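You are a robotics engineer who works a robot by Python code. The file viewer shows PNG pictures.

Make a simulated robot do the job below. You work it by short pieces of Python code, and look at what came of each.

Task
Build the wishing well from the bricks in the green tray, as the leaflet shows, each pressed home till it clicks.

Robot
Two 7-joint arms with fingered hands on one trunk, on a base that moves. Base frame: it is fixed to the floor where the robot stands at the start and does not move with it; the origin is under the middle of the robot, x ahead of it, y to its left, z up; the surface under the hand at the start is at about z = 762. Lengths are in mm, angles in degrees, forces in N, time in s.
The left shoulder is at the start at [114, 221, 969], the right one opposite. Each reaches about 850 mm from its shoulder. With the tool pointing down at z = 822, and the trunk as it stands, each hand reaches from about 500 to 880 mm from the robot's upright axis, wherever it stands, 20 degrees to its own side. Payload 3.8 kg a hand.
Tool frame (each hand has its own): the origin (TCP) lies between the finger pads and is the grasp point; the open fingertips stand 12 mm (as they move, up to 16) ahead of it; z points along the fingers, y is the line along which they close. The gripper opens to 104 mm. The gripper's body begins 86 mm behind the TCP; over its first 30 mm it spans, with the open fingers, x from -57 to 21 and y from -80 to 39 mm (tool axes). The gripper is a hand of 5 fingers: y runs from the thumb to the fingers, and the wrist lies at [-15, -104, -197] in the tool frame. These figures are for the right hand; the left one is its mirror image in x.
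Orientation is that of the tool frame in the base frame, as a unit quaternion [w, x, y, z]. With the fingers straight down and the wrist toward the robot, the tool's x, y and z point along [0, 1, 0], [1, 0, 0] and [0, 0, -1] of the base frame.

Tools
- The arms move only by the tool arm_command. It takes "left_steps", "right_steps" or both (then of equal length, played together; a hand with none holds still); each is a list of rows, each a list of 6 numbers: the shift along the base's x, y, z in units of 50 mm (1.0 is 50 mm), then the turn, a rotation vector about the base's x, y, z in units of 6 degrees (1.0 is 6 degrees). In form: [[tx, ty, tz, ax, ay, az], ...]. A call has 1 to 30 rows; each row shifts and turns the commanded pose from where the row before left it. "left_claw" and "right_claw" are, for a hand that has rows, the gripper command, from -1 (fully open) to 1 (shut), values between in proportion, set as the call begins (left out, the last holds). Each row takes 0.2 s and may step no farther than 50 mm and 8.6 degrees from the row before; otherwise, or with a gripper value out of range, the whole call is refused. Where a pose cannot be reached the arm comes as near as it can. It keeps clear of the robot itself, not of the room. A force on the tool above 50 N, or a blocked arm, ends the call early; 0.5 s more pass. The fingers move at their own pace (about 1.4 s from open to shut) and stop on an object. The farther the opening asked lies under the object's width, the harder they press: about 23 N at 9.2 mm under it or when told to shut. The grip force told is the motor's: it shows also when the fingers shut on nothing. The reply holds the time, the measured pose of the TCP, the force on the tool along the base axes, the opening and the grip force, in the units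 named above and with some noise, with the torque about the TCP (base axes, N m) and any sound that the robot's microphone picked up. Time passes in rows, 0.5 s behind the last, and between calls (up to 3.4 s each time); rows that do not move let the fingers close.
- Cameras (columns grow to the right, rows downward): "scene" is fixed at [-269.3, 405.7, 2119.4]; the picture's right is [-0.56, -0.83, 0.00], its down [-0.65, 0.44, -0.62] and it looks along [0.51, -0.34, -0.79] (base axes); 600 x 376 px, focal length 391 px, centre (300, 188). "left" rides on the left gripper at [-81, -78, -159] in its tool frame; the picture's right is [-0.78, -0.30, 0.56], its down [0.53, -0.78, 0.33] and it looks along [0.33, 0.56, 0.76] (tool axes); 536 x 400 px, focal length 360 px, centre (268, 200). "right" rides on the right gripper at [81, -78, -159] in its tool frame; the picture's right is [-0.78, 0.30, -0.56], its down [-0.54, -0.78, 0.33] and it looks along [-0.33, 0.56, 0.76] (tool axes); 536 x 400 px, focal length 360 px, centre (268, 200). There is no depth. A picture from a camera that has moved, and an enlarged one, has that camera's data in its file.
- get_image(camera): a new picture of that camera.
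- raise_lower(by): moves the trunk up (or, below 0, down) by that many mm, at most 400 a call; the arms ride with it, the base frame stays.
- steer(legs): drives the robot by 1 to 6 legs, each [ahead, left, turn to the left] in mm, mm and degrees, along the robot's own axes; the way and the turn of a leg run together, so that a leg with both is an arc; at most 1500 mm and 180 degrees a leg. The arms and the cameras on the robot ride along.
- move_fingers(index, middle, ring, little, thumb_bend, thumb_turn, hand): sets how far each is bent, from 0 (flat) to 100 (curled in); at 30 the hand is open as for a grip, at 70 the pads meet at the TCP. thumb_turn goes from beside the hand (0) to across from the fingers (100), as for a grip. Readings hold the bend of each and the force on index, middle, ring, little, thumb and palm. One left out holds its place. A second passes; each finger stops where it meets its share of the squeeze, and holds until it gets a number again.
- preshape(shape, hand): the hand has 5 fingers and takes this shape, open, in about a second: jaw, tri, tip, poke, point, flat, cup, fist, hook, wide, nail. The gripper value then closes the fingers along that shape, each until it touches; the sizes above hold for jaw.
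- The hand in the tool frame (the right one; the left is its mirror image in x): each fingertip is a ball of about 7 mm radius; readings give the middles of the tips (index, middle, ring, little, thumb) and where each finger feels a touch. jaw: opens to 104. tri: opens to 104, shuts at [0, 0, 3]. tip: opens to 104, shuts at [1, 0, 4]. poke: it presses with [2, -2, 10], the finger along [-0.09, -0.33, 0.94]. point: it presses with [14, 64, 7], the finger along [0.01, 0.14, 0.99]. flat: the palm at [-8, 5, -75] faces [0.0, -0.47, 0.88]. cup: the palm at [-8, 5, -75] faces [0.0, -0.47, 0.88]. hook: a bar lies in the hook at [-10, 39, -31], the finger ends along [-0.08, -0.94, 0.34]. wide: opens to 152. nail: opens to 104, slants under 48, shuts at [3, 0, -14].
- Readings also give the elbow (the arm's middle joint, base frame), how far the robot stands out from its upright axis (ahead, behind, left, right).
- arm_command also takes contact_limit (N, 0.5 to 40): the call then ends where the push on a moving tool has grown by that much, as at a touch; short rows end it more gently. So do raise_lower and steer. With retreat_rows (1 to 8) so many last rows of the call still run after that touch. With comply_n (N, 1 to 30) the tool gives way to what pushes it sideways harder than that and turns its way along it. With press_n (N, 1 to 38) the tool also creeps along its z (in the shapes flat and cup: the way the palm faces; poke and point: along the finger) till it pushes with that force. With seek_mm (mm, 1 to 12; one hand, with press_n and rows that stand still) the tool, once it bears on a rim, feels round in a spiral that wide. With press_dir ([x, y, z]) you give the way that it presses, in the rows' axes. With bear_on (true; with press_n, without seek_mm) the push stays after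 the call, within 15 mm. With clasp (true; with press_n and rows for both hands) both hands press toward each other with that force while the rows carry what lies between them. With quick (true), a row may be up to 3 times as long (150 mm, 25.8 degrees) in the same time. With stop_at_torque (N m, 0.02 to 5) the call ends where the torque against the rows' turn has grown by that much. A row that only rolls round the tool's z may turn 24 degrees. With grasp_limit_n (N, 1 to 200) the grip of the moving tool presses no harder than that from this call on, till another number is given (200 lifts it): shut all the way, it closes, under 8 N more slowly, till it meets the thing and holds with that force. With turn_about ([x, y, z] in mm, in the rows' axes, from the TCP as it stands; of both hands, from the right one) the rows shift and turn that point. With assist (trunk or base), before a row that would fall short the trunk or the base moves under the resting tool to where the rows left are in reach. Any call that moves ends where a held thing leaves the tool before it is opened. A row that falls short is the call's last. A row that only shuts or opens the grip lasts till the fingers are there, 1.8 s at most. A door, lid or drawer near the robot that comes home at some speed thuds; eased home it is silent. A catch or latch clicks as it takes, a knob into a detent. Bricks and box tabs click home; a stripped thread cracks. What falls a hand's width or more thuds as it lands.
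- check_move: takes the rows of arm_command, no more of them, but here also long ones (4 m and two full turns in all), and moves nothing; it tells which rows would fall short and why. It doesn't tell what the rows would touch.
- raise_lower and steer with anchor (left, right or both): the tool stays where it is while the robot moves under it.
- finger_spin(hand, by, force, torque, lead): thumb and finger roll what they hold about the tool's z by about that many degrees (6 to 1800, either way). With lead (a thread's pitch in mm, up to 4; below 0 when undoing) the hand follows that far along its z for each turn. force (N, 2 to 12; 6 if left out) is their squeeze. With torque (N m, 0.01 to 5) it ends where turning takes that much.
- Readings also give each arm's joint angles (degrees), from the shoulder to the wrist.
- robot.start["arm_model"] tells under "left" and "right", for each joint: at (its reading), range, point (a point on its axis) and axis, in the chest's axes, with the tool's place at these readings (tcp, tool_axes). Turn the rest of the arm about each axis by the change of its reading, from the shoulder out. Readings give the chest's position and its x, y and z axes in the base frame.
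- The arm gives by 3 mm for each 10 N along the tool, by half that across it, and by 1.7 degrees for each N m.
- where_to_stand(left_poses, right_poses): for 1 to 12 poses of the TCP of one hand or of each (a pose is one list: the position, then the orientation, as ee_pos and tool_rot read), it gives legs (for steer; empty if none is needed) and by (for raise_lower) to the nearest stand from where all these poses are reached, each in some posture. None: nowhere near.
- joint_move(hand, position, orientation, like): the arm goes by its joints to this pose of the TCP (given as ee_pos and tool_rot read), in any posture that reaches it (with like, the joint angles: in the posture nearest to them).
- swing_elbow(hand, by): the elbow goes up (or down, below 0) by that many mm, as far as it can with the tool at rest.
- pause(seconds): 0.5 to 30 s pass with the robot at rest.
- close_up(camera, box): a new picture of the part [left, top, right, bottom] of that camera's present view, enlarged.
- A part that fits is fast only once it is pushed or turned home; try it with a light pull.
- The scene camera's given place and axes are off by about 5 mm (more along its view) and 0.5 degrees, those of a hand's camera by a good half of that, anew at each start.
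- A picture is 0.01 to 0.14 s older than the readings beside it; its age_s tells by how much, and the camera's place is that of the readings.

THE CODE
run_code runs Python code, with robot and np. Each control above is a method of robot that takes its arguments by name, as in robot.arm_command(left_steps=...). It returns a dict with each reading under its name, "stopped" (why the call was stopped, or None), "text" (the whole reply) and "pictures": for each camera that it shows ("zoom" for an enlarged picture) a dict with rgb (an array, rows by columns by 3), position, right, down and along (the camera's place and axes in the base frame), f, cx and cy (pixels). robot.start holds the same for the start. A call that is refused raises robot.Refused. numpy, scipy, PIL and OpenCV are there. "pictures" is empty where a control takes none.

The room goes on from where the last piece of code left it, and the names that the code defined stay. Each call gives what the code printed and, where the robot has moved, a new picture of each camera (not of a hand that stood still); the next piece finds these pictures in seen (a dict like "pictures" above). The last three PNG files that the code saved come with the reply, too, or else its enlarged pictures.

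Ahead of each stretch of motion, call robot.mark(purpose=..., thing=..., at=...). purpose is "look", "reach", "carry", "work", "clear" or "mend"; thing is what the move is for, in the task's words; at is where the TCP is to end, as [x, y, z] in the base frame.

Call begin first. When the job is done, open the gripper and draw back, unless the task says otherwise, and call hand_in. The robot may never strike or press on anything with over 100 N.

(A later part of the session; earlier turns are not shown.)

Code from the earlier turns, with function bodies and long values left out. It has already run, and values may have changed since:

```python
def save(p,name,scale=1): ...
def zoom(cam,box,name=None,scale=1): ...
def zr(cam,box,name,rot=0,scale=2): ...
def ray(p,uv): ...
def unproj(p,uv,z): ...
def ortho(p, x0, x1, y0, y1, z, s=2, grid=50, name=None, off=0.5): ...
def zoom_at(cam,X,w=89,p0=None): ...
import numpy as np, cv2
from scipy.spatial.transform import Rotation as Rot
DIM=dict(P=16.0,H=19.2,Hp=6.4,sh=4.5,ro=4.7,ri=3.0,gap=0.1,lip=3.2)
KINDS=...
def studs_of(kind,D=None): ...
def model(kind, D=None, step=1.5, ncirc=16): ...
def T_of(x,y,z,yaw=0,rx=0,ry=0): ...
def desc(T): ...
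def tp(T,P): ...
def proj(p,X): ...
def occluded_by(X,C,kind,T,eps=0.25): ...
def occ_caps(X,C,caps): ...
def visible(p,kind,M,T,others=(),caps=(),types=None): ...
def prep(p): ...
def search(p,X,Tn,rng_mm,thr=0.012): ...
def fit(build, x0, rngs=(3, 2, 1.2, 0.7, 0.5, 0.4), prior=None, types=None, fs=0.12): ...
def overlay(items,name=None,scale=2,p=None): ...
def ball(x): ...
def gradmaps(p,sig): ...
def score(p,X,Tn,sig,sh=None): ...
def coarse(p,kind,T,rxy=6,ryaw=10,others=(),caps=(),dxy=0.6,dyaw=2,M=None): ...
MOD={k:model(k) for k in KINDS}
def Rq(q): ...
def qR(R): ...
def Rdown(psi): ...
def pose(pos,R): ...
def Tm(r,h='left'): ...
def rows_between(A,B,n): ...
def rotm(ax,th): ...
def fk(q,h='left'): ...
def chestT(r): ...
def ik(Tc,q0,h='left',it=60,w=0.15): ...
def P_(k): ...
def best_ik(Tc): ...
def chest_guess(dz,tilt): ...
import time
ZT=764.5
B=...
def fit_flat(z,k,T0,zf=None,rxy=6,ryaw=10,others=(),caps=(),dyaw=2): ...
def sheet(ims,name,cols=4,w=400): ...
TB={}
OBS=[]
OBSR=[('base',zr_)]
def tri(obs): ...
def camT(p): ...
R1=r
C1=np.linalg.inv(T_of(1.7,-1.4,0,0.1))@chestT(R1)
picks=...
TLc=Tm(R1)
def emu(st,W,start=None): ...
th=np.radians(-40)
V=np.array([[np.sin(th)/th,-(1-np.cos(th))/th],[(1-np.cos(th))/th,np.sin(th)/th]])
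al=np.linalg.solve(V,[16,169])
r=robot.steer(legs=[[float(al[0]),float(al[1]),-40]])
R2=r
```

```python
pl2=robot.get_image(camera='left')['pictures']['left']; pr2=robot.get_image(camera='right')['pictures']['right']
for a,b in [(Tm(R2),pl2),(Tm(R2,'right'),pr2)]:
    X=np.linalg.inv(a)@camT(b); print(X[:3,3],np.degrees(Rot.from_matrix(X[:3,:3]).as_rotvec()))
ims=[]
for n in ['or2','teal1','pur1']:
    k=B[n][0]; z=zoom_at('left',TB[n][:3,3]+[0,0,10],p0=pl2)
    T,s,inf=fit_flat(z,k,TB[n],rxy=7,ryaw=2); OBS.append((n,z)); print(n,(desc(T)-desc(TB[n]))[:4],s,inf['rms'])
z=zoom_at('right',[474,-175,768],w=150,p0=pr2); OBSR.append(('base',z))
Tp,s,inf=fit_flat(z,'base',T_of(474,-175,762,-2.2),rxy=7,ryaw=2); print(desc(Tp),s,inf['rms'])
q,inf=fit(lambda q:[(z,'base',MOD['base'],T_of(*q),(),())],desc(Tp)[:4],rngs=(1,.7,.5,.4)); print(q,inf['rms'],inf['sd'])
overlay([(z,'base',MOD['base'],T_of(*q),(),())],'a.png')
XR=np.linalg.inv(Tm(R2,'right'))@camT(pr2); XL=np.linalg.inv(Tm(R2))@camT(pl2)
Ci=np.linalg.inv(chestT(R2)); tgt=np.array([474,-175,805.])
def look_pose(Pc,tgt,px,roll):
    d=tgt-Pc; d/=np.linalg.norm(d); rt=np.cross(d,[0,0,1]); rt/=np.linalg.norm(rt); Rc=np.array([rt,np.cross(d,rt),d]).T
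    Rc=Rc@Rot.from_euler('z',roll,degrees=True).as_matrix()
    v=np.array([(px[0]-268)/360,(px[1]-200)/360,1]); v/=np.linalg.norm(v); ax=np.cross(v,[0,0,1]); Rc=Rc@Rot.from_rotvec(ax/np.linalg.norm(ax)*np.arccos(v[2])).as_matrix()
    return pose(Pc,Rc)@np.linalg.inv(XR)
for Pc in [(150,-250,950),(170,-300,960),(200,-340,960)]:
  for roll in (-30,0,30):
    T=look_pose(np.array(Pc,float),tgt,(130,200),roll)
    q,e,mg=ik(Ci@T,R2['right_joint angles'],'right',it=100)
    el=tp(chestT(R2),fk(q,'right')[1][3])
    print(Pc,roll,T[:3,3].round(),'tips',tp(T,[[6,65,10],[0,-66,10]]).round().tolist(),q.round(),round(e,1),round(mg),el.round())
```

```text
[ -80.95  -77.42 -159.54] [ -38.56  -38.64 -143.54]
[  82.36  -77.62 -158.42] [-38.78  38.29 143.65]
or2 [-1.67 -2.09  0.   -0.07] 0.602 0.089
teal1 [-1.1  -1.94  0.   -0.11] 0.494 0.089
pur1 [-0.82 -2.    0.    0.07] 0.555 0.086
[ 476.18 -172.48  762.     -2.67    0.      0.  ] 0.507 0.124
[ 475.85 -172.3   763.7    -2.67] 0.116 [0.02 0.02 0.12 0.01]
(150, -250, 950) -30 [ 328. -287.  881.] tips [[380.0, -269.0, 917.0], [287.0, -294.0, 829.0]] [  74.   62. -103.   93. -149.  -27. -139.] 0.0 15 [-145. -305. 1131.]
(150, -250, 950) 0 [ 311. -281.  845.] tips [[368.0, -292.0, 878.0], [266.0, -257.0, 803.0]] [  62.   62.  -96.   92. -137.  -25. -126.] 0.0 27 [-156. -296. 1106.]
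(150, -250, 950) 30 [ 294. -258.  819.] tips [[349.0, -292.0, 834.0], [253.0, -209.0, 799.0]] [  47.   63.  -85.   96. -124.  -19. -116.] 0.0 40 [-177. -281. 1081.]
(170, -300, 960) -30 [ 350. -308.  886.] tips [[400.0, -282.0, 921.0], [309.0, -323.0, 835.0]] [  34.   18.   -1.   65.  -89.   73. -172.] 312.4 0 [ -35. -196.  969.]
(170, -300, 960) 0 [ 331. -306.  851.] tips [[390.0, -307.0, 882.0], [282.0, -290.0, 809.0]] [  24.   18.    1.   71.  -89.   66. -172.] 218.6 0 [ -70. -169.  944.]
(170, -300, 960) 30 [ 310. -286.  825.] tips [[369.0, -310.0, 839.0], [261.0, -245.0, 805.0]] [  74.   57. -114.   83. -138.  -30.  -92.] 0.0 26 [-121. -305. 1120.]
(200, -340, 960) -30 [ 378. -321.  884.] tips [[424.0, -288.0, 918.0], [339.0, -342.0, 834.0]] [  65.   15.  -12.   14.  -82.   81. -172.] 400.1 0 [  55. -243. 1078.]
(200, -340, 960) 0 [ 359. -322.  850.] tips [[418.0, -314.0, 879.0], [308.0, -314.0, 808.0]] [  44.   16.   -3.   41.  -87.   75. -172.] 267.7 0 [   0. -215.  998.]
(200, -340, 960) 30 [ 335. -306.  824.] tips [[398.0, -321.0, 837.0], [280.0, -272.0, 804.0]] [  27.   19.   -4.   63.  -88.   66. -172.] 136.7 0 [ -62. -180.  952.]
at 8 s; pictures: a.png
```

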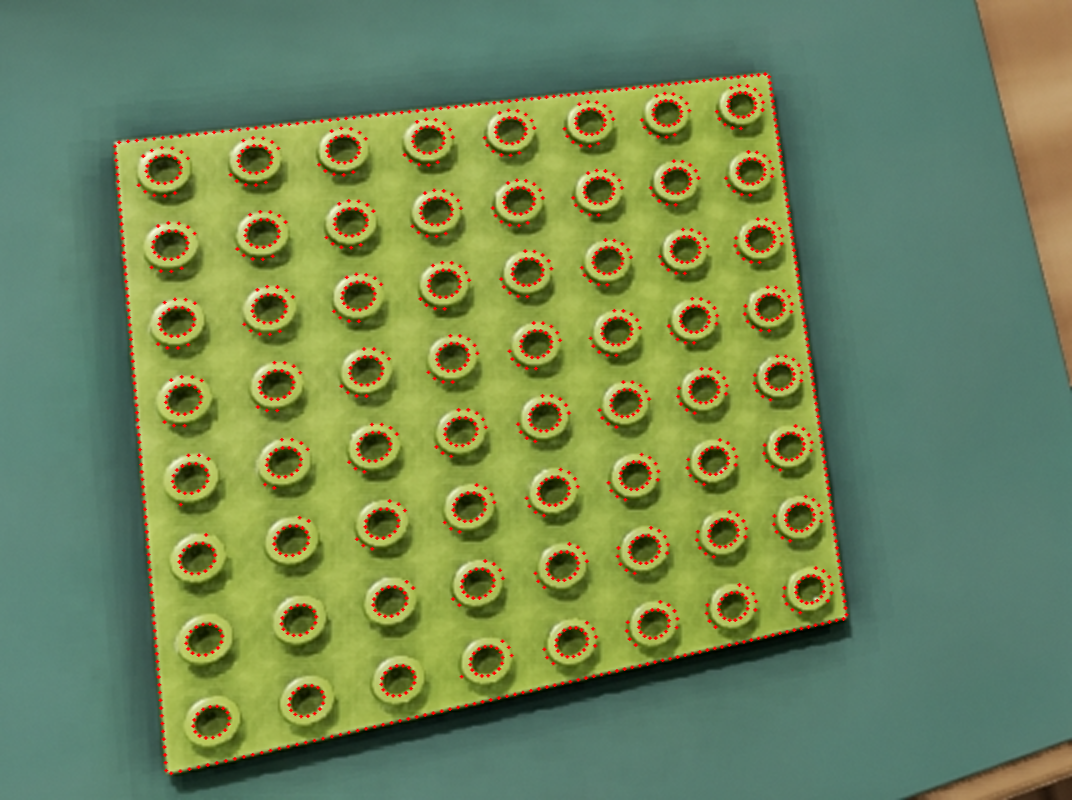

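```python
lib3=r'''
def blend_path(Ts,blend=60):
    # dense list of poses through the waypoints, corners rounded
    def lerp(A,B,f):
        rv=Rot.from_matrix(B[:3,:3]@A[:3,:3].T).as_rotvec()
        return pose(A[:3,3]+f*(B[:3,3]-A[:3,3]),Rot.from_rotvec(rv*f).as_matrix()@A[:3,:3])
    out=[Ts[0]]; cur=Ts[0]
    bl=blend if hasattr(blend,'__len__') else [blend]*(len(Ts)-2)
    for i in range(1,len(Ts)-1):
        A,Bm,C=Ts[i-1],Ts[i],Ts[i+1]
        fa=min(0.5,bl[i-1]/max(1e-6,np.linalg.norm(Bm[:3,3]-A[:3,3]))); fc=min(0.5,bl[i-1]/max(1e-6,np.linalg.norm(C[:3,3]-Bm[:3,3])))
        P0=lerp(Bm,A,fa); P2=lerp(Bm,C,fc)
        out+=[lerp(cur,P0,f) for f in np.linspace(0,1,21)[1:]]
        out+=[lerp(lerp(P0,Bm,f),lerp(Bm,P2,f),f) for f in np.linspace(0,1,21)[1:]]; cur=P2
    out+=[lerp(cur,Ts[-1],f) for f in np.linspace(0,1,21)[1:]]
    return out,lerp
def make_rows(Ts,v=45,w=8.0,blend=60,n=None,ramp=1.5):
    D,lerp=blend_path(Ts,blend)
    c=[max(np.linalg.norm(b[:3,3]-a[:3,3])/v,np.degrees(Rot.from_matrix(b[:3,:3]@a[:3,:3].T).magnitude())/w,1e-9) for a,b in zip(D,D[1:])]
    s=np.r_[0,np.cumsum(c)]; L=s[-1]
    def prof(n): i=np.arange(n)+.5; return np.minimum(1,np.minimum(i,n-i)/max(ramp,1e-6))
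    m=1
    while prof(m).sum()<L*prof(m).max() : m+=1
    n=max(n or 0,m); t=np.r_[0,np.cumsum(prof(n))]; t*=L/t[-1]
    P=[]
    for ti in t:
        j=min(np.searchsorted(s,ti,side='right')-1,len(c)-1); P.append(lerp(D[j],D[j+1],min(1,(ti-s[j])/c[j])))
    return [[float(x) for x in rows_between(a,b,1)[0]] for a,b in zip(P,P[1:])]
def claw(w): return float(np.clip(1-w/52,-1,1))
ST={}
def note(r):
    ST['r']=r; return r
def brief(r,h='left'):
    T=Tm(r,h); ex=[l for l in r['text'].split('\n') if not (l.startswith('left_') or l.startswith('right_') or l.split(':')[0] in('time_s','trunk travel left (down, up)','robot x, y, heading','stands out','chest position','chest axes'))]
    print('t',r['time_s'],'pos',T[:3,3],'psi %.1f'%np.degrees(np.arctan2(T[1,1],T[0,1])),'z',T[:3,2].round(3).tolist(),'F',r.get(h+'_mean force',r[h+'_ft_force']),'M',r[h+'_wrist_torque'],'open',r[h+'_opening'],'grip',r[h+'_grip_force'],'stopped',r['stopped'],ex)
def hand(r,h='left'):
    print(' tips',r[h+'_fingertips'],'bend',r[h+'_bend'],'ff',r[h+'_finger forces'],'q',r[h+'_joint angles'],[ (k,v) for k,v in r.items() if k.startswith(h) and 'touch' in k])
def chk(rows,right=None):
    t=robot.check_move(left_steps=rows,**({'right_steps':right} if right else {}))['text']
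    return t
def W(x,y,z,psi): return pose([x,y,z],Rdown(psi))
'''
open('mv.py','w').write(lib3); exec(lib3)
TRpark=look_pose(np.array([115,-270,945.]),tgt,(130,200),22)
print(TRpark[:3,3],tp(TRpark,[[6,65,10],[0,-66,10],[-43,57,-19]]))
d=desc(TB['tile']); Th=W(d[0],d[1],825,d[3])
mid=pose([350,-270,1050],(Rot.from_rotvec(Rot.from_matrix(TRpark[:3,:3]@Tm(R2,'right')[:3,:3].T).as_rotvec()*0.5).as_matrix()@Tm(R2,'right')[:3,:3]))
rr=make_rows([Tm(R2,'right'),mid,TRpark],blend=200); rl=make_rows([Tm(R2),W(590,350,1020,-10),Th],blend=200)
n=max(len(rr),len(rl)); print(len(rr),len(rl))
rr=make_rows([Tm(R2,'right'),mid,TRpark],blend=200,n=n); rl=make_rows([Tm(R2),W(590,350,1020,-10),Th],blend=200,n=n)
print(chk(rl,rr)); print(np.array(rl))
```

```text
[ 269.71 -279.42  827.18] [[ 325.28 -306.62  850.26]
 [ 227.17 -237.08  797.97]
 [ 295.54 -348.59  824.58]]
12 12
every row is in reach
left fingertips at the last pose, as now bent (base frame): [[586.0, 420.0, 823.0], [582.0, 437.0, 822.0], [578.0, 454.0, 826.0], [571.0, 467.0, 845.0], [472.0, 394.0, 824.0]]
right fingertips at the last pose, as now bent (base frame): [[316.0, -306.0, 851.0], [315.0, -317.0, 838.0], [311.0, -330.0, 827.0], [296.0, -348.0, 825.0], [227.0, -245.0, 805.0]]
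[[-0.03  0.16 -0.24 -0.   -0.    0.29]
 [-0.08  0.48 -0.73 -0.   -0.01  0.87]
 [-0.08  0.48 -0.73 -0.   -0.01  0.87]
 [-0.08  0.48 -0.73 -0.   -0.01  0.87]
 [-0.1   0.45 -0.74 -0.   -0.01  0.88]
 [-0.13  0.42 -0.76 -0.   -0.    0.89]
 [-0.16  0.38 -0.78 -0.   -0.    0.9 ]
 [-0.2   0.33 -0.79 -0.   -0.    0.9 ]
 [-0.23  0.27 -0.8  -0.   -0.    0.9 ]
 [-0.25  0.25 -0.8   0.    0.    0.9 ]
 [-0.25  0.25 -0.8   0.    0.    0.9 ]
 [-0.08  0.08 -0.27  0.    0.    0.3 ]]
at 8 s; pictures: scene
```

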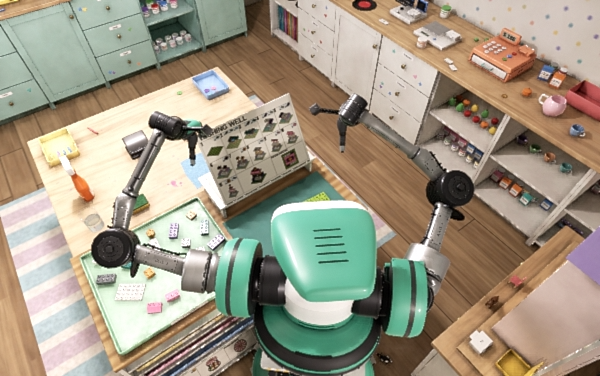

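```python
robot.mark(purpose='reach',thing='light blue 2x2 tile',at=[float(v) for v in Th[:3,3]])
r=robot.preshape(shape='nail',hand='left'); brief(r); hand(r)
rr=make_rows([Tm(r,'right'),mid,TRpark],blend=200,n=14); rl=make_rows([Tm(r),W(590,350,1020,-10),Th],blend=200,n=14)
r=note(robot.arm_command(left_steps=rl,right_steps=rr,left_claw=claw(43))); brief(r); hand(r); brief(r,'right'); print(r['right_elbow'],r['left_elbow'],r['right_joint angles'])
```

```text
t 9.3 pos [ 611.7  208.5 1233.9] psi -40.6 z [-0.003, 0.003, -1.0] F [0.0, -0.6, 0.2] M [-0.01, 0.01, 0.01] open 98.8 grip 0.1 stopped None []
 tips [[0.2, 57.6, 3.0], [8.9, -3.8, -43.0], [24.9, -8.7, -50.3], [35.5, -8.4, -54.6], [0.4, -58.7, 2.6]] bend [31.0, 90.0, 93.0, 92.0, 33.0, 97.0] ff [0.0, 0.0, 0.0, 0.0, 0.1, 0.0] q [22.1, 102.4, 15.1, 104.9, 100.0, -82.1, 17.8] []
t 12.6 pos [529.  411.  825.3] psi 16.4 z [-0.001, -0.002, -1.0] F [-0.3, 0.2, -0.3] M [0.02, 0.01, 0.02] open 42.0 grip 0.1 stopped None ["left joints allow a turn about the tool's z of: [230.0, -220.0]", "right joints allow a turn about the tool's z of: [20.0, -110.0]"]
 tips [[-1.2, 27.4, -14.4], [8.6, -4.3, -47.7], [25.6, -7.4, -54.2], [36.1, -7.5, -60.6], [-1.0, -28.6, -14.0]] bend [63.0, 93.0, 95.0, 96.0, 41.0, 100.0] ff [0.0, 0.1, 0.1, 0.1, 0.0, 0.0] q [-37.2, 12.9, 43.6, 132.5, 14.8, -72.1, 37.4] []
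t 12.6 pos [ 270.2 -279.1  826.3] psi -36.9 z [0.66, 0.541, -0.52] F [0.6, -0.1, -0.3] M [0.0, -0.03, -0.02] open 103.7 grip 0.1 stopped None ["left joints allow a turn about the tool's z of: [230.0, -220.0]", "right joints allow a turn about the tool's z of: [20.0, -110.0]"]
[-177.4, -291.8, 1104.8] [112.5, 490.4, 976.7] [58.6, 65.1, -100.2, 91.7, -130.1, -31.7, -113.9]
at 13 s; pictures: scene, right, left
```

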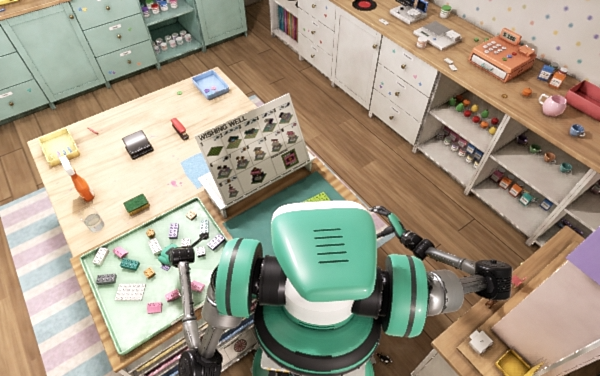

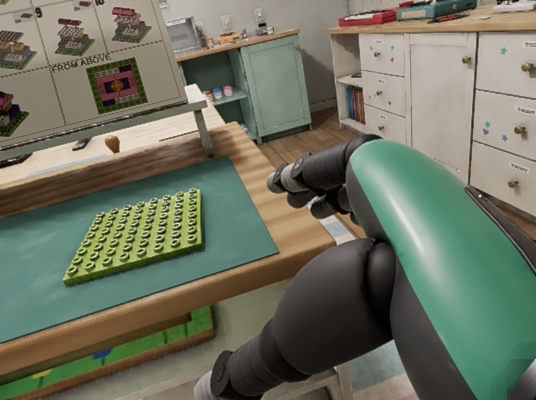

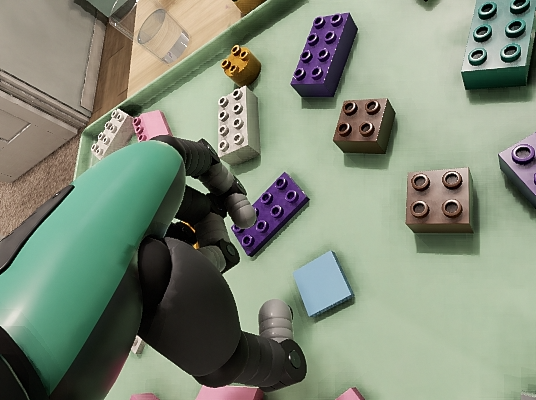

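```python
R3=r
pl3=robot.get_image(camera='left')['pictures']['left']; pr3=robot.get_image(camera='right')['pictures']['right']
ims=[]
for n in ['tile','p24','br1','br2','pur2','wh1','round','teal1']:
    k=B[n][0]; z=zoom_at('left',TB[n][:3,3]+[0,0,10],w=100,p0=pl3)
    T,s,inf=fit_flat(z,k,TB[n],rxy=5,ryaw=2); OBS.append((n,z)); print(n,(desc(T)-desc(TB[n]))[:4],s,inf['rms']); ims.append(overlay([(z,k,MOD[k],T,(),())],scale=1))
sheet(ims,'a.png')
zoom('left',[170,140,280,222+30],'b.png',2)
zoom('left',[230,280,360,400],'c.png',2)
VIEWS={}
for n,z in OBS: VIEWS.setdefault(tuple(z['position']),[]).append((n,z))
print([(k,len(v)) for k,v in VIEWS.items()])
```

```text
tile [-1.26 -0.72  0.    0.07] 0.742 0.037
p24 [-1.03 -0.54  0.    0.07] 0.529 0.076
br1 [-0.85 -0.84  0.   -0.08] 0.601 0.069
br2 [-1.16 -0.95  0.    0.24] 0.583 0.065
pur2 [-0.47 -0.62  0.   -0.03] 0.625 0.075
wh1 [-0.54 -0.17  0.    0.03] 0.585 0.098
round [ 0.06 -0.03  0.    0.02] 0.439 0.09
teal1 [-0.81 -1.16  0.   -0.1 ] 0.541 0.074
[((np.float64(347.7), np.float64(336.0), np.float64(1194.1)), 15), ((np.float64(348.7), np.float64(336.3), np.float64(1392.9)), 20), ((np.float64(501.1), np.float64(197.1), np.float64(1393.6)), 3), ((np.float64(475.4), np.float64(310.6), np.float64(984.9)), 8)]
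at 13 s; pictures: a.png, b.png, c.png
```

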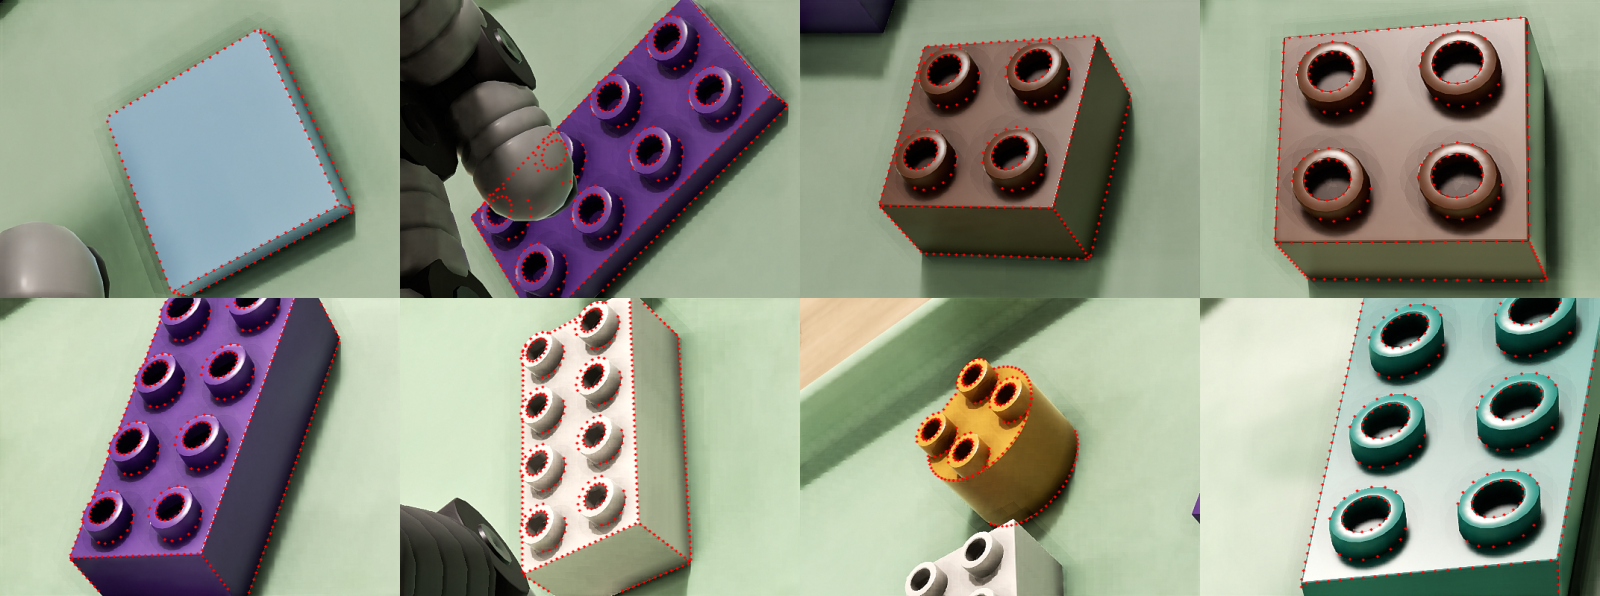

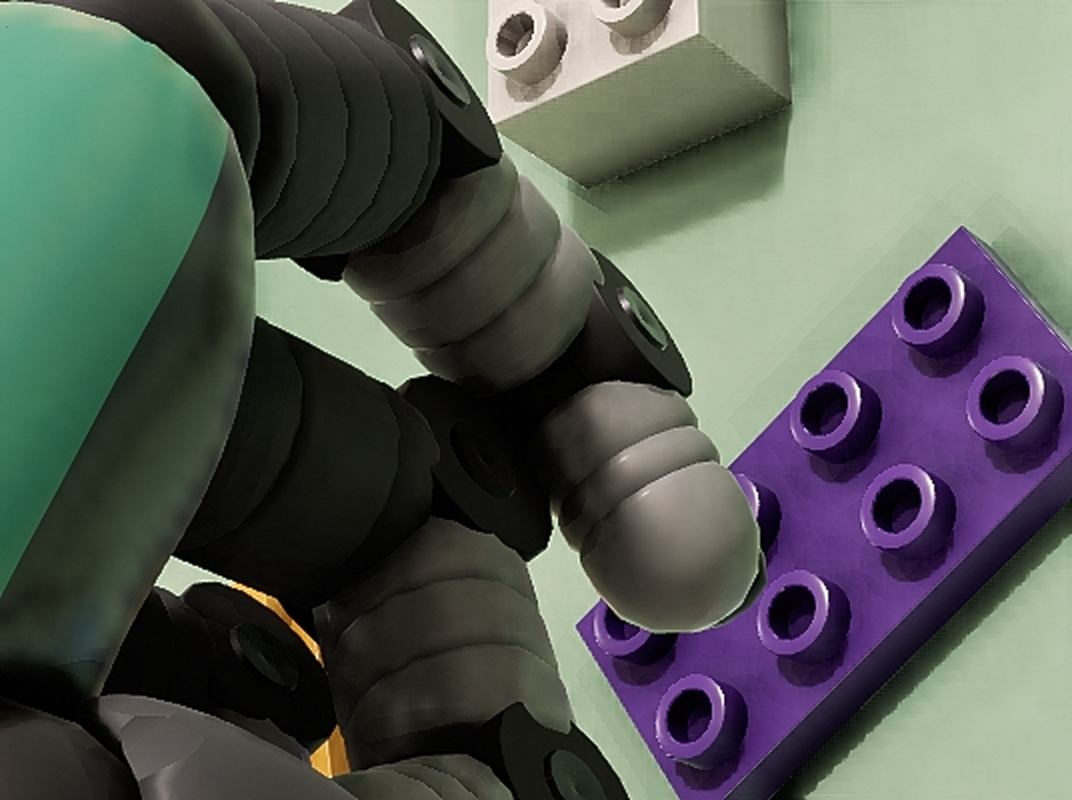

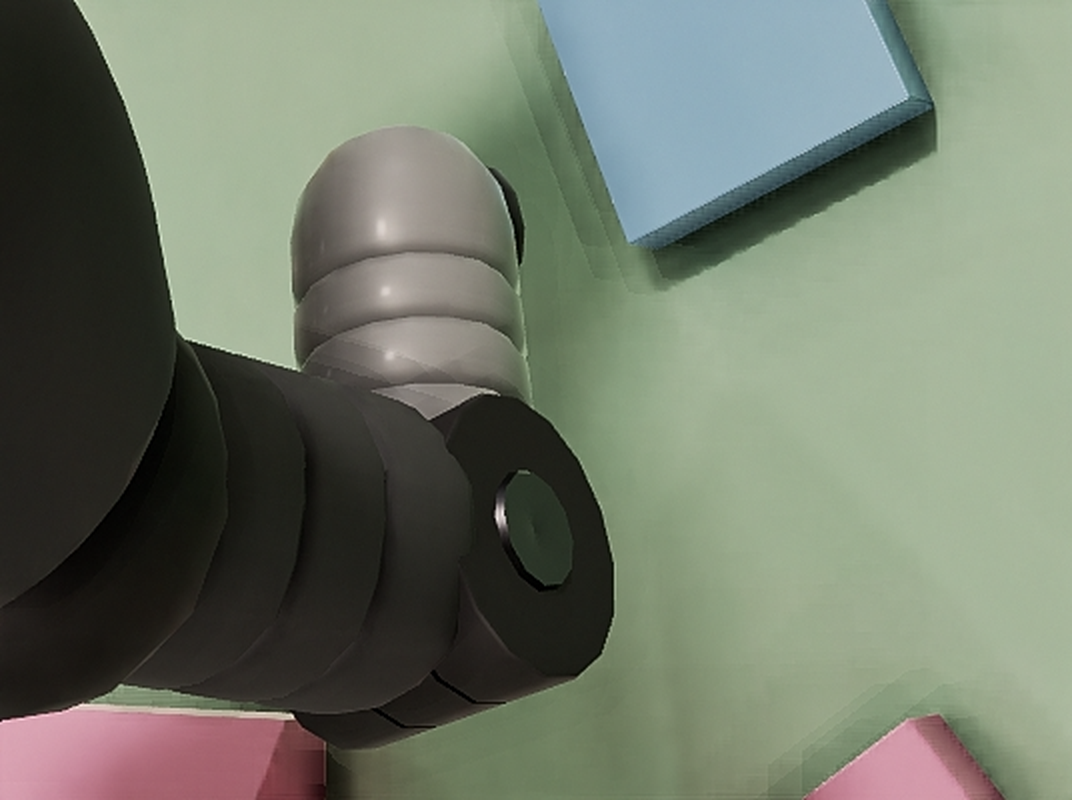

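```python
lib4=r'''
def d6(v): return pose(v[:3],Rot.from_rotvec(np.radians(v[3:6])).as_matrix())
def v6(T): return np.r_[T[:3,3],np.degrees(Rot.from_matrix(T[:3,:3]).as_rotvec())]
def withcam(p,T):
    prep(p); q=dict(p); q['position']=T[:3,3]; q['right']=T[:3,0]; q['down']=T[:3,1]; q['along']=T[:3,2]; return q
'''
exec(lib4); open('l4.py','w').write(lib4)
names=list(TB); VK=list(VIEWS); nV=len(VK); CT=[camT(VIEWS[k][0][1]) for k in VK]
def bba(x,dims=False):
    E=d6(x[:6]); zt=x[6]; out=[]
    for i,k in enumerate(VK):
        Tc=CT[i]@E@d6(x[7+6*i:13+6*i])
        for n,z in VIEWS[k]:
            j=7+6*nV+3*names.index(n); out.append((withcam(z,Tc),B[n][0],MOD[B[n][0]],T_of(x[j],x[j+1],zt,x[j+2]),(),()))
    return out
x0=np.r_[np.zeros(6),ZT,np.zeros(6*nV),np.concatenate([desc(TB[n])[[0,1,3]]+[0.5,0,0] for n in names])]
# start each view near its own solution
for i,k in enumerate(VK):
    def b1(v):
        x=x0.copy(); x[7+6*i:13+6*i]=v; Tc=CT[i]@d6(v)
        return [(withcam(z,Tc),B[n][0],MOD[B[n][0]],TB[n]@np.eye(4),(),()) for n,z in VIEWS[k]]
    sh=np.mean([desc(coarse(z,B[n][0],TB[n],4,0)[0])[:3]-TB[n][:3,3] for n,z in VIEWS[k]],0)
    v0=np.r_[CT[i][:3,:3].T@(-sh),0,0,0]
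    v,inf=fit(b1,v0,rngs=(1.2,.7,.5),prior=lambda v:(v-v0)*np.r_[.1,.1,.1,1,1,1]); x0[7+6*i:13+6*i]=v; print(v,inf['rms'])
x0[7+6*nV:]=np.concatenate([desc(TB[n])[[0,1,3]] for n in names])
def pri(x): return np.r_[x[:3]/3,x[3:6]/0.3,(x[7:7+6*nV].reshape(-1,6)/[.5,.5,.5,.08,.08,.08]).ravel()]*0.5
t0=time.time()
xb,inf=fit(bba,x0,rngs=(.7,.5,.4),prior=pri)
print(time.time()-t0,inf['rms']); print('E',xb[:6],'ZT',xb[6],inf['sd'][:7]); print(xb[7:7+6*nV].reshape(-1,6))
for j,n in enumerate(names): print(n,xb[7+6*nV+3*j:][:3],xb[7+6*nV+3*j:][:3]-desc(TB[n])[[0,1,3]])
```

```text
[-0.29 -0.13 -0.03 -0.01  0.03  0.  ] 0.085
[ 3.18  2.12 -1.63  0.03 -0.18  0.02] 0.114
[-0.81  2.22 -2.92  0.16 -0.17 -0.  ] 0.09
[-1.14 -0.95  1.72 -0.05  0.13  0.03] 0.078
18.30644655227661 0.084
E [-0.18 -0.24 -0.04 -0.06  0.27  0.07] ZT 762.7471091839238 [0.96 0.7  1.2  0.06 0.04 0.07 1.51]
[[-0.27 -0.1  -0.2   0.01  0.08 -0.  ]
 [ 0.04  0.95 -0.78 -0.03  0.05 -0.02]
 [-0.5  -0.48 -0.31  0.08 -0.18 -0.03]
 [ 0.72 -0.38  1.3  -0.07  0.06  0.06]]
gray1 [438.03 292.4   72.25] [-1.18 -1.88 -0.06]
teal1 [652.69 266.37 -25.27] [-0.73 -2.44 -0.12]
teal2 [659.98 573.14  44.36] [-0.91 -2.22 -0.1 ]
pur1 [565.67 257.92 -74.21] [-0.8  -2.35 -0.09]
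pur2 [706.93 376.83 -29.07] [-0.93 -2.3  -0.19]
wh1 [679.82 466.11  -0.76] [-0.9  -2.2  -0.19]
br1 [627.03 358.34 -25.14] [-0.81 -2.14 -0.19]
br2 [558.75 326.63 -15.52] [-0.77 -2.02  0.06]
or1 [583.86 524.08   9.62] [-0.75 -1.82 -0.18]
or2 [737.66 286.97  20.05] [-0.91 -2.53 -0.03]
round [746.71 458.56  36.52] [-1.13 -2.41 -0.04]
tile [528.28 408.67  16.17] [-0.92 -1.76 -0.09]
p24 [589.14 445.78 -60.02] [-0.83 -1.93 -0.09]
s1 [ 439.09  397.25 -144.92] [-1.05 -1.49 -0.29]
s2 [456.28 486.57 -94.49] [-0.9  -1.3  -0.14]
gray2 [649.13 665.63  63.19] [-0.92 -1.7  -0.12]
wh2 [752.97 653.77 -43.81] [-2.06 -2.78 -0.36]
p46 [553.86 609.21  56.35] [-1.26 -2.01 -0.14]
s3 [447.   558.43  62.01] [-0.67 -1.   -0.43]
s4 [ 731.23  585.28 -155.71] [-2.05 -2.28  0.23]
at 13 s; pictures: none, as the robot has not moved
```

```python
keys2=['P','H','Hp','sh','ro','ri','gap','lip']
nb=len(xb); _mc={}
def bba2(x):
    key=tuple(x[nb:])
    if key not in _mc:
        D=dict(DIM); D.update(dict(zip(keys2,x[nb:]))); 
        if len(_mc)>30: _mc.clear()
        _mc[key]={k:model(k,D) for k in KINDS if k!='base'}
    Ms=_mc[key]
    return [(p_,k,Ms[k],T,a,b) for (p_,k,_,T,a,b) in bba(x[:nb])]
d0=np.array([DIM[k] for k in keys2])
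x=np.r_[xb,d0]
for it in range(2):
    x,inf=fit(bba2,x,rngs=(.5,.4),prior=lambda x:np.r_[pri(x[:nb]),(x[nb:]-d0)*0.1])
    DIM.update(dict(zip(keys2,[float(v) for v in x[nb:]])))
    print(inf['rms'],{k:round(v,3) for k,v in DIM.items()},inf['sd'][nb:]); print('E',x[:6],'ZT',x[6]); print(x[7:7+6*nV].reshape(-1,6))
xb2=x
for i,rr_ in enumerate([robot.start,R1,R2,R3]):
    Tc=CT[i]@d6(x[:6])@d6(x[7+6*i:13+6*i])
    print(v6(np.linalg.inv(Tm(rr_))@Tc), v6(np.linalg.inv(Tm(rr_))@CT[i]), v6(np.linalg.inv(chestT(rr_)@fk(rr_['left_joint angles'])[0])@Tc))
```

```text
0.082 {'P': 15.946, 'H': 18.937, 'Hp': 6.145, 'sh': 4.049, 'ro': 4.587, 'ri': 2.97, 'gap': 0.319, 'lip': 7.25} [0.01 0.03 0.05 0.04 0.02 2.5  0.01 0.14]
E [ 0.06  0.1  -0.31  0.01  0.26  0.11] ZT 766.0193397367236
[[-0.35 -0.35 -0.1   0.03  0.06 -0.01]
 [ 0.71  1.06  0.01 -0.03  0.04 -0.01]
 [-0.27 -0.22 -0.1   0.02 -0.13 -0.02]
 [-0.09 -0.48  0.17 -0.03  0.04  0.04]]
0.079 {'P': 15.936, 'H': 18.897, 'Hp': 6.127, 'sh': 4.126, 'ro': 4.627, 'ri': 2.942, 'gap': 0.305, 'lip': 7.206} [0.01 0.03 0.04 0.02 0.01 0.01 0.01 0.13]
E [ 0.24 -0.14 -0.38 -0.01  0.26  0.09] ZT 765.8848231936323
[[-0.35 -0.43 -0.06  0.03  0.07 -0.01]
 [ 0.75  1.15  0.07 -0.02  0.04 -0.02]
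 [-0.32 -0.25 -0.19  0.04 -0.14 -0.01]
 [-0.08 -0.47  0.18 -0.05  0.05  0.05]]
[ -81.94  -78.24 -160.72  -38.2   -38.31 -143.63] [ -81.57  -78.47 -160.13  -38.62  -38.45 -143.66] [ -81.92  -78.76 -158.64  -38.41  -38.43 -143.64]
[ -81.43  -80.1  -158.08  -38.4   -38.5  -143.61] [ -81.1   -78.85 -158.73  -38.77  -38.68 -143.61] [ -80.27  -78.77 -159.    -38.26  -38.32 -143.57]
[ -81.29  -77.42 -160.16  -38.41  -38.59 -143.48] [ -80.95  -77.42 -159.54  -38.56  -38.64 -143.54] [ -81.37  -77.17 -160.15  -38.29  -38.53 -143.61]
[ -81.86  -79.74 -159.65  -38.3   -38.49 -143.49] [ -81.34  -80.05 -159.37  -38.66  -38.75 -143.54] [ -81.6   -79.24 -160.27  -38.35  -38.28 -143.55]
at 13 s; pictures: none, as the robot has not moved
```

```python
MOD={k:model(k) for k in KINDS}; ZT=765.9; EL=d6(xb2[:6])
for j,n in enumerate(names):
    q=xb2[7+6*nV+3*j:][:3]; TB[n]=T_of(q[0],q[1],ZT,q[2])
XL=d6(np.array([-81.6,-78.9,-159.6,-38.33,-38.47,-143.55]))
def calL(p): return withcam(p,camT(p)@EL)
def capsL(r,T):
    tips=np.array(r['left_fingertips']); return tips
# fingertip check in the picture
z=zoom('left',[200,170,330,170+97]); z2=zoom('left',[220,270,350,367]); ims=[]
for zz in (z,z2):
    zz=withcam(zz,XL); im=zz['rgb'].astype(np.uint8).copy()
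    for t in np.array(R3['left_fingertips'])[[0,4]]:
        u=proj(zz,t); rad=7*zz['f']/np.linalg.norm(t-zz['position']); cv2.circle(im,(int(u[0]),int(u[1])),int(rad),(255,0,0),1)
    ims.append(im)
sheet(ims,'a.png',2,536)
d=desc(TB['tile']); print(d)
Tg=W(d[0],d[1],767,d[3]); Tg[:3,3]-=Tg[:3,:3]@np.array([-1.4,-0.6,0])
robot.mark(purpose='reach',thing='light blue 2x2 tile',at=[float(Tg[0,3]),float(Tg[1,3]),760.])
r=note(robot.arm_command(left_steps=make_rows([Tm(R3),Tg],v=20))); brief(r); hand(r)
```

```text
[527.56 407.66 765.9   16.12   0.     0.  ]
t 14.0 pos [526.9 408.6 768.3] psi 15.8 z [0.003, 0.008, -1.0] F [-0.3, -0.3, 0.1] M [0.01, -0.05, -0.01] open 42.0 grip 0.0 stopped None ["left joints allow a turn about the tool's z of: [230.0, -220.0]"]
 tips [[-1.2, 27.4, -14.4], [8.6, -4.3, -47.7], [25.6, -7.4, -54.2], [36.1, -7.5, -60.6], [-1.0, -28.6, -14.0]] bend [63.0, 93.0, 95.0, 96.0, 41.0, 100.0] ff [0.0, 0.0, 0.1, 0.0, 0.0, 0.0] q [-38.7, 13.3, 36.9, 125.0, 9.4, -62.4, 41.6] []
at 14 s; pictures: scene, left, a.png
```

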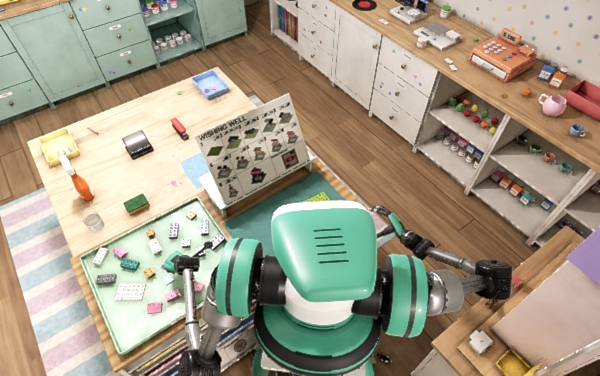

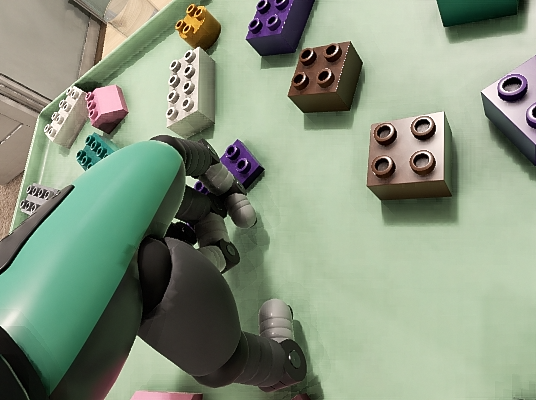

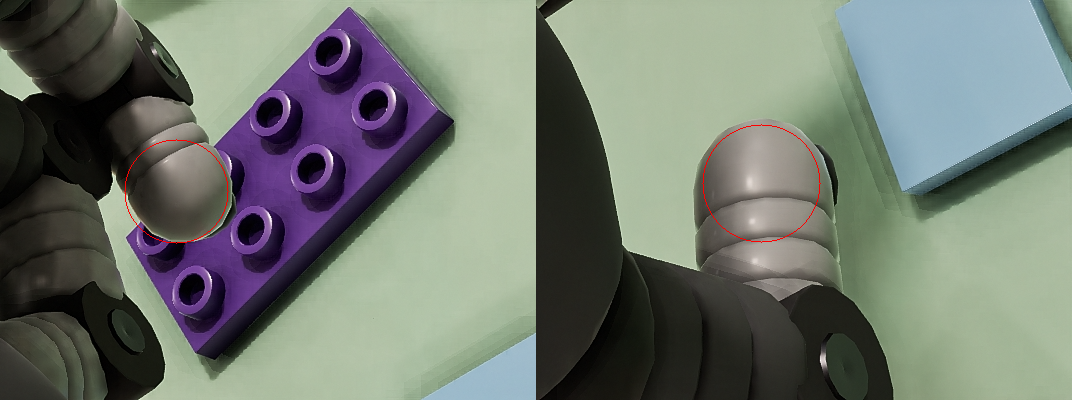

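```python
ps=robot.get_image(camera='scene')['pictures']['scene']
zoom_at('scene',[525,395,770],w=100,p0=ps); save(zoom_at('scene',[525,395,770],w=100,p0=ps),'a.png',2)
pl4=robot.get_image(camera='left')['pictures']['left']; save(pl4,'b.png',2)
print(proj(calL(pl4),TB['tile'][:3,3]+[0,0,6]),pl4['position'])
zoom('left',[190,190,350,310],'c.png',2);
```

```text
[268.5  265.51] [473.6 307.9 927.4]
at 14 s; pictures: a.png, b.png, c.png
```

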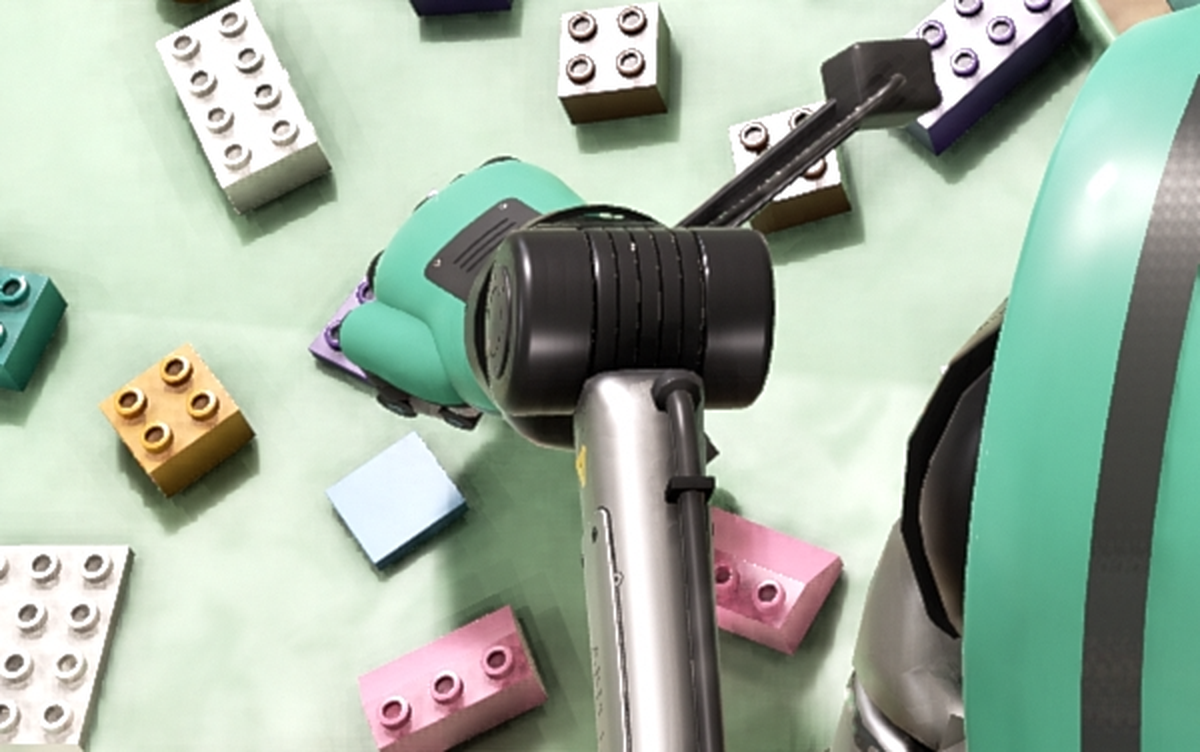

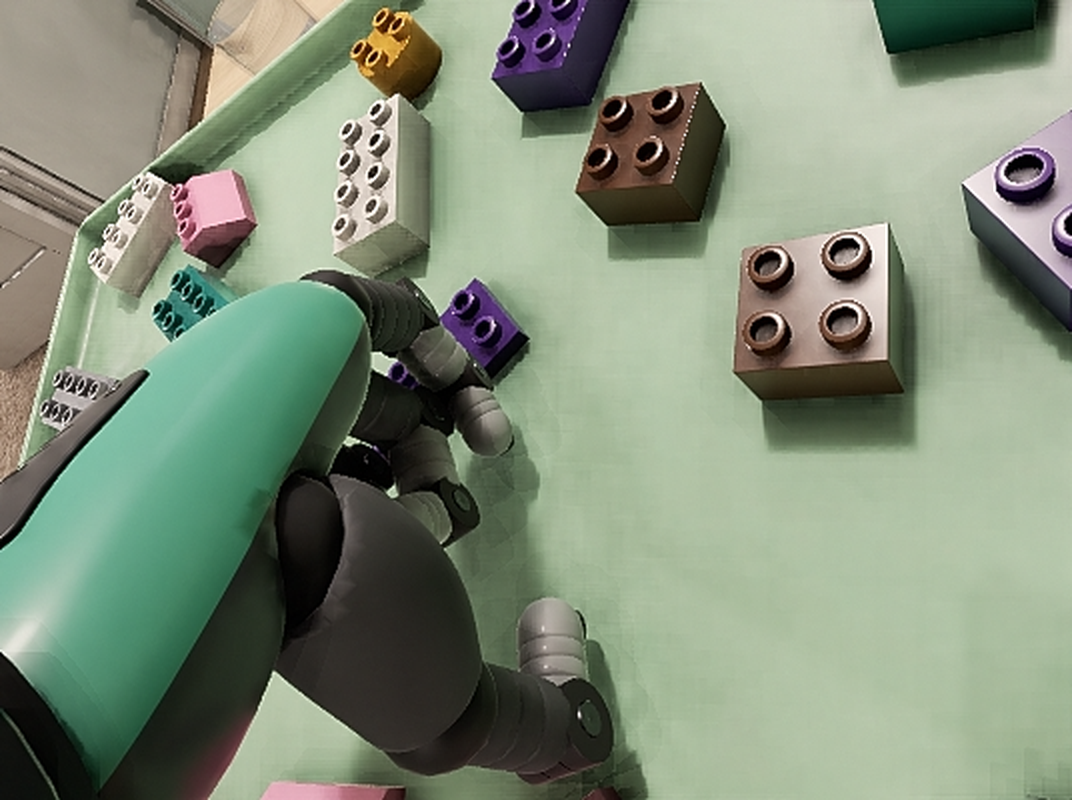

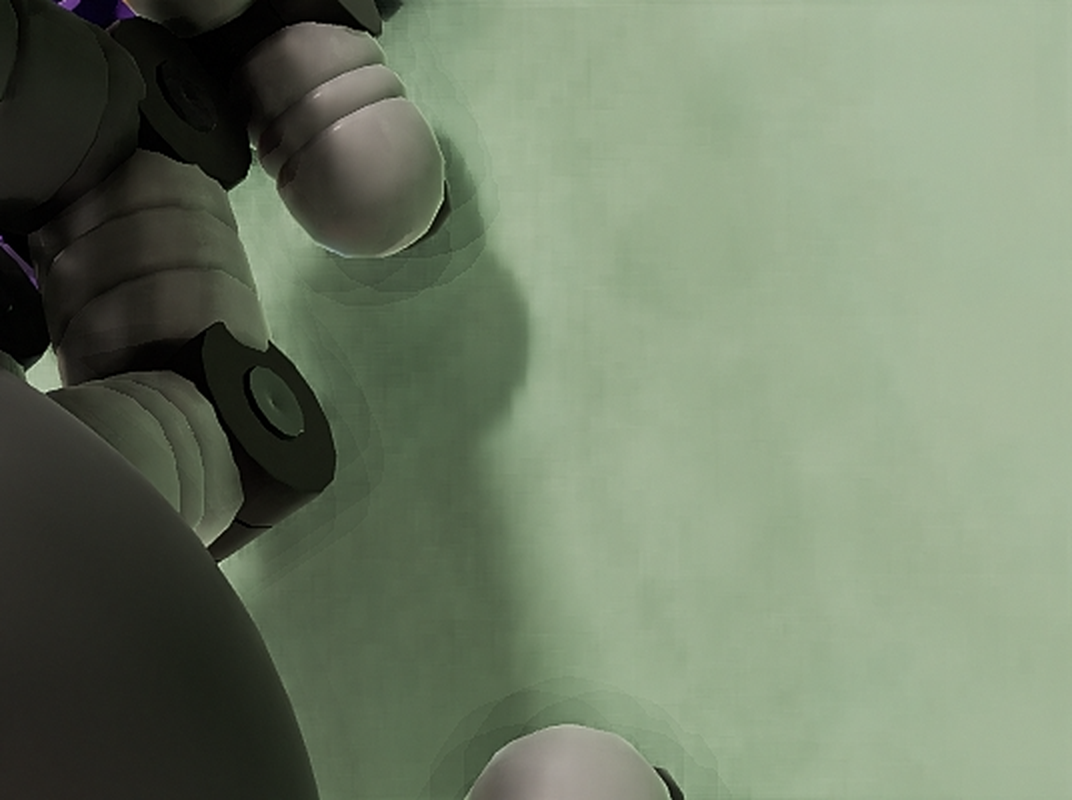

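```python
zs=zoom_at('scene',[525,450,770],w=100,p0=ps)
off={}
ims=[]
for n in ['or1','s2','br1','wh1','teal2','p46','s3']:
    k=B[n][0]; d=desc(TB[n]); z=zoom_at('scene',[d[0],d[1]-14,775],w=60,p0=ps)
    T,s,inf=fit_flat(z,k,T_of(d[0]-3,d[1]-13,ZT,d[3]),rxy=5,ryaw=4); off[n]=d-desc(T); print(n,off[n][:4],s); ims.append(overlay([(z,k,MOD[k],T,(),())],scale=1))
z0=zoom_at('scene',[525,395,770],w=100,p0=ps); c=unproj(z0,np.array([397,495])/2,772); print(c)
z=zoom_at('scene',c,w=60,p0=ps)
T,s,inf=fit_flat(z,'tile',T_of(c[0],c[1],ZT,10),rxy=4,ryaw=30); print(desc(T),s); ims.append(overlay([(z,'tile',MOD['tile'],T,(),())],scale=1))
sheet(ims,'a.png')
dt=desc(T)+(off['or1']+off['s2'])/2; print(dt)
for n in ['br1','br2','wh1','pur2']:
    k=B[n][0]; z=calL(zoom_at('left',TB[n][:3,3]+[0,0,10],w=110,p0=pl4))
    T,s,inf=fit_flat(z,k,TB[n],rxy=3,ryaw=2); print(n,(desc(T)-desc(TB[n]))[:4],s,inf['rms'])
```

```text
or1 [ 1.92 11.51  0.   -0.07] 0.533
s2 [ 2.12 11.35  0.   -0.08] 0.46
br1 [ 2.07 12.3   0.    0.22] 0.531
wh1 [ 1.97 11.89  0.    0.13] 0.534
teal2 [ 1.7  11.8   0.    0.12] 0.544
p46 [ 1.9  11.37  0.    0.1 ] 0.568
s3 [ 2.84 12.81  0.   -0.04] 0.598
[521.23 463.54 772.  ]
[521.17 464.32 765.9    7.01   0.     0.  ] 0.643
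[523.19 475.75 765.9    6.93   0.     0.  ]
br1 [-0.46 -0.64  0.   -0.04] 0.614 0.08
br2 [-0.27 -0.43  0.    0.06] 0.586 0.084
wh1 [-0.51 -1.14  0.    0.05] 0.608 0.067
pur2 [-0.64 -0.88  0.   -0.14] 0.633 0.07
at 14 s; pictures: a.png
```

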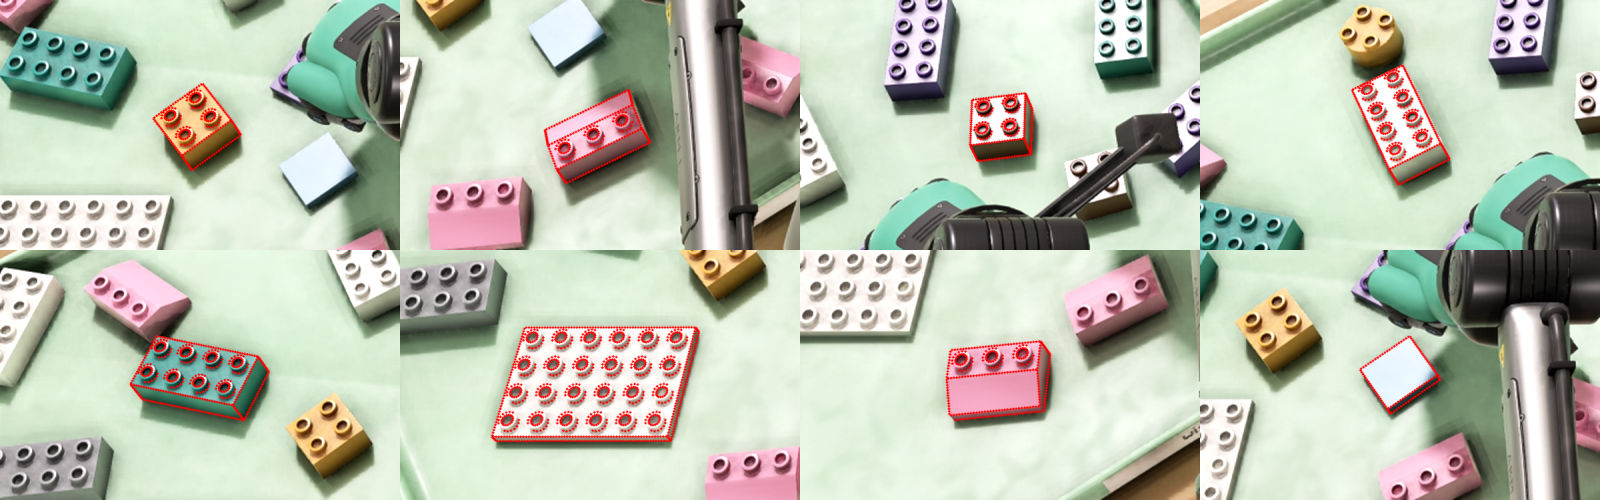

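```python
TB['tile']=T_of(dt[0],dt[1],ZT,dt[3])
pt=withcam(pl4,XL)
def on_x(uv,x):
    d=ray(pt,np.array(uv,float)); return pt['position']+d*(x-pt['position'][0])/d[0]
print('thumb DIP cap',[on_x((294.5,358.5),x) for x in(-9,-11,-13)])
print('index DIP cap',[on_x((170+635/9.7,140+315/9.7),x) for x in(-8,-10)])
print('index PIP cap',[on_x((170+440/9.7,140+68/9.7),x) for x in(-9,-12)])
print('middle DIP cap',[on_x((230.5,250),x) for x in(0,3)])
print('middle PIP cap',[on_x((217.5,203.5),x) for x in(0,3)])
Tc=Tm(ST['r'])
for psi in (6.9,-83.1):
    Tg=W(dt[0],dt[1],767,psi); Tg[:3,3]-=Tg[:3,:3]@np.array([-1.4,-0.6,0])
    up=Tc.copy(); up[2,3]=800; up2=Tg.copy(); up2[2,3]=800
    print(psi,chk(make_rows([Tc,up,up2,Tg],blend=20)))
```

```text
thumb DIP cap [array([ -9.  , -51.47, -24.23]), array([-11.  , -52.23, -27.96]), array([-13.  , -52.98, -31.69])]
index DIP cap [array([ -8.  ,  52.41, -19.02]), array([-10.  ,  48.85, -22.84])]
index PIP cap [array([ -9.  ,  62.92, -33.81]), array([-12.  ,  57.06, -39.01])]
middle DIP cap [array([  0.  ,   1.57, -33.44]), array([  3.  ,   4.53, -28.81])]
middle PIP cap [array([  0.  ,  29.37, -33.31]), array([  3.  ,  33.36, -28.67])]
6.9 every row is in reach
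left fingertips at the last pose, as now bent (base frame): [[553.0, 479.0, 781.0], [520.0, 486.0, 814.0], [515.0, 501.0, 822.0], [513.0, 512.0, 828.0], [496.0, 473.0, 781.0]]
-83.1 every row is in reach
left fingertips at the last pose, as now bent (base frame): [[528.0, 447.0, 781.0], [534.0, 480.0, 814.0], [550.0, 485.0, 822.0], [561.0, 487.0, 828.0], [521.0, 504.0, 781.0]]
at 14 s; pictures: scene
```

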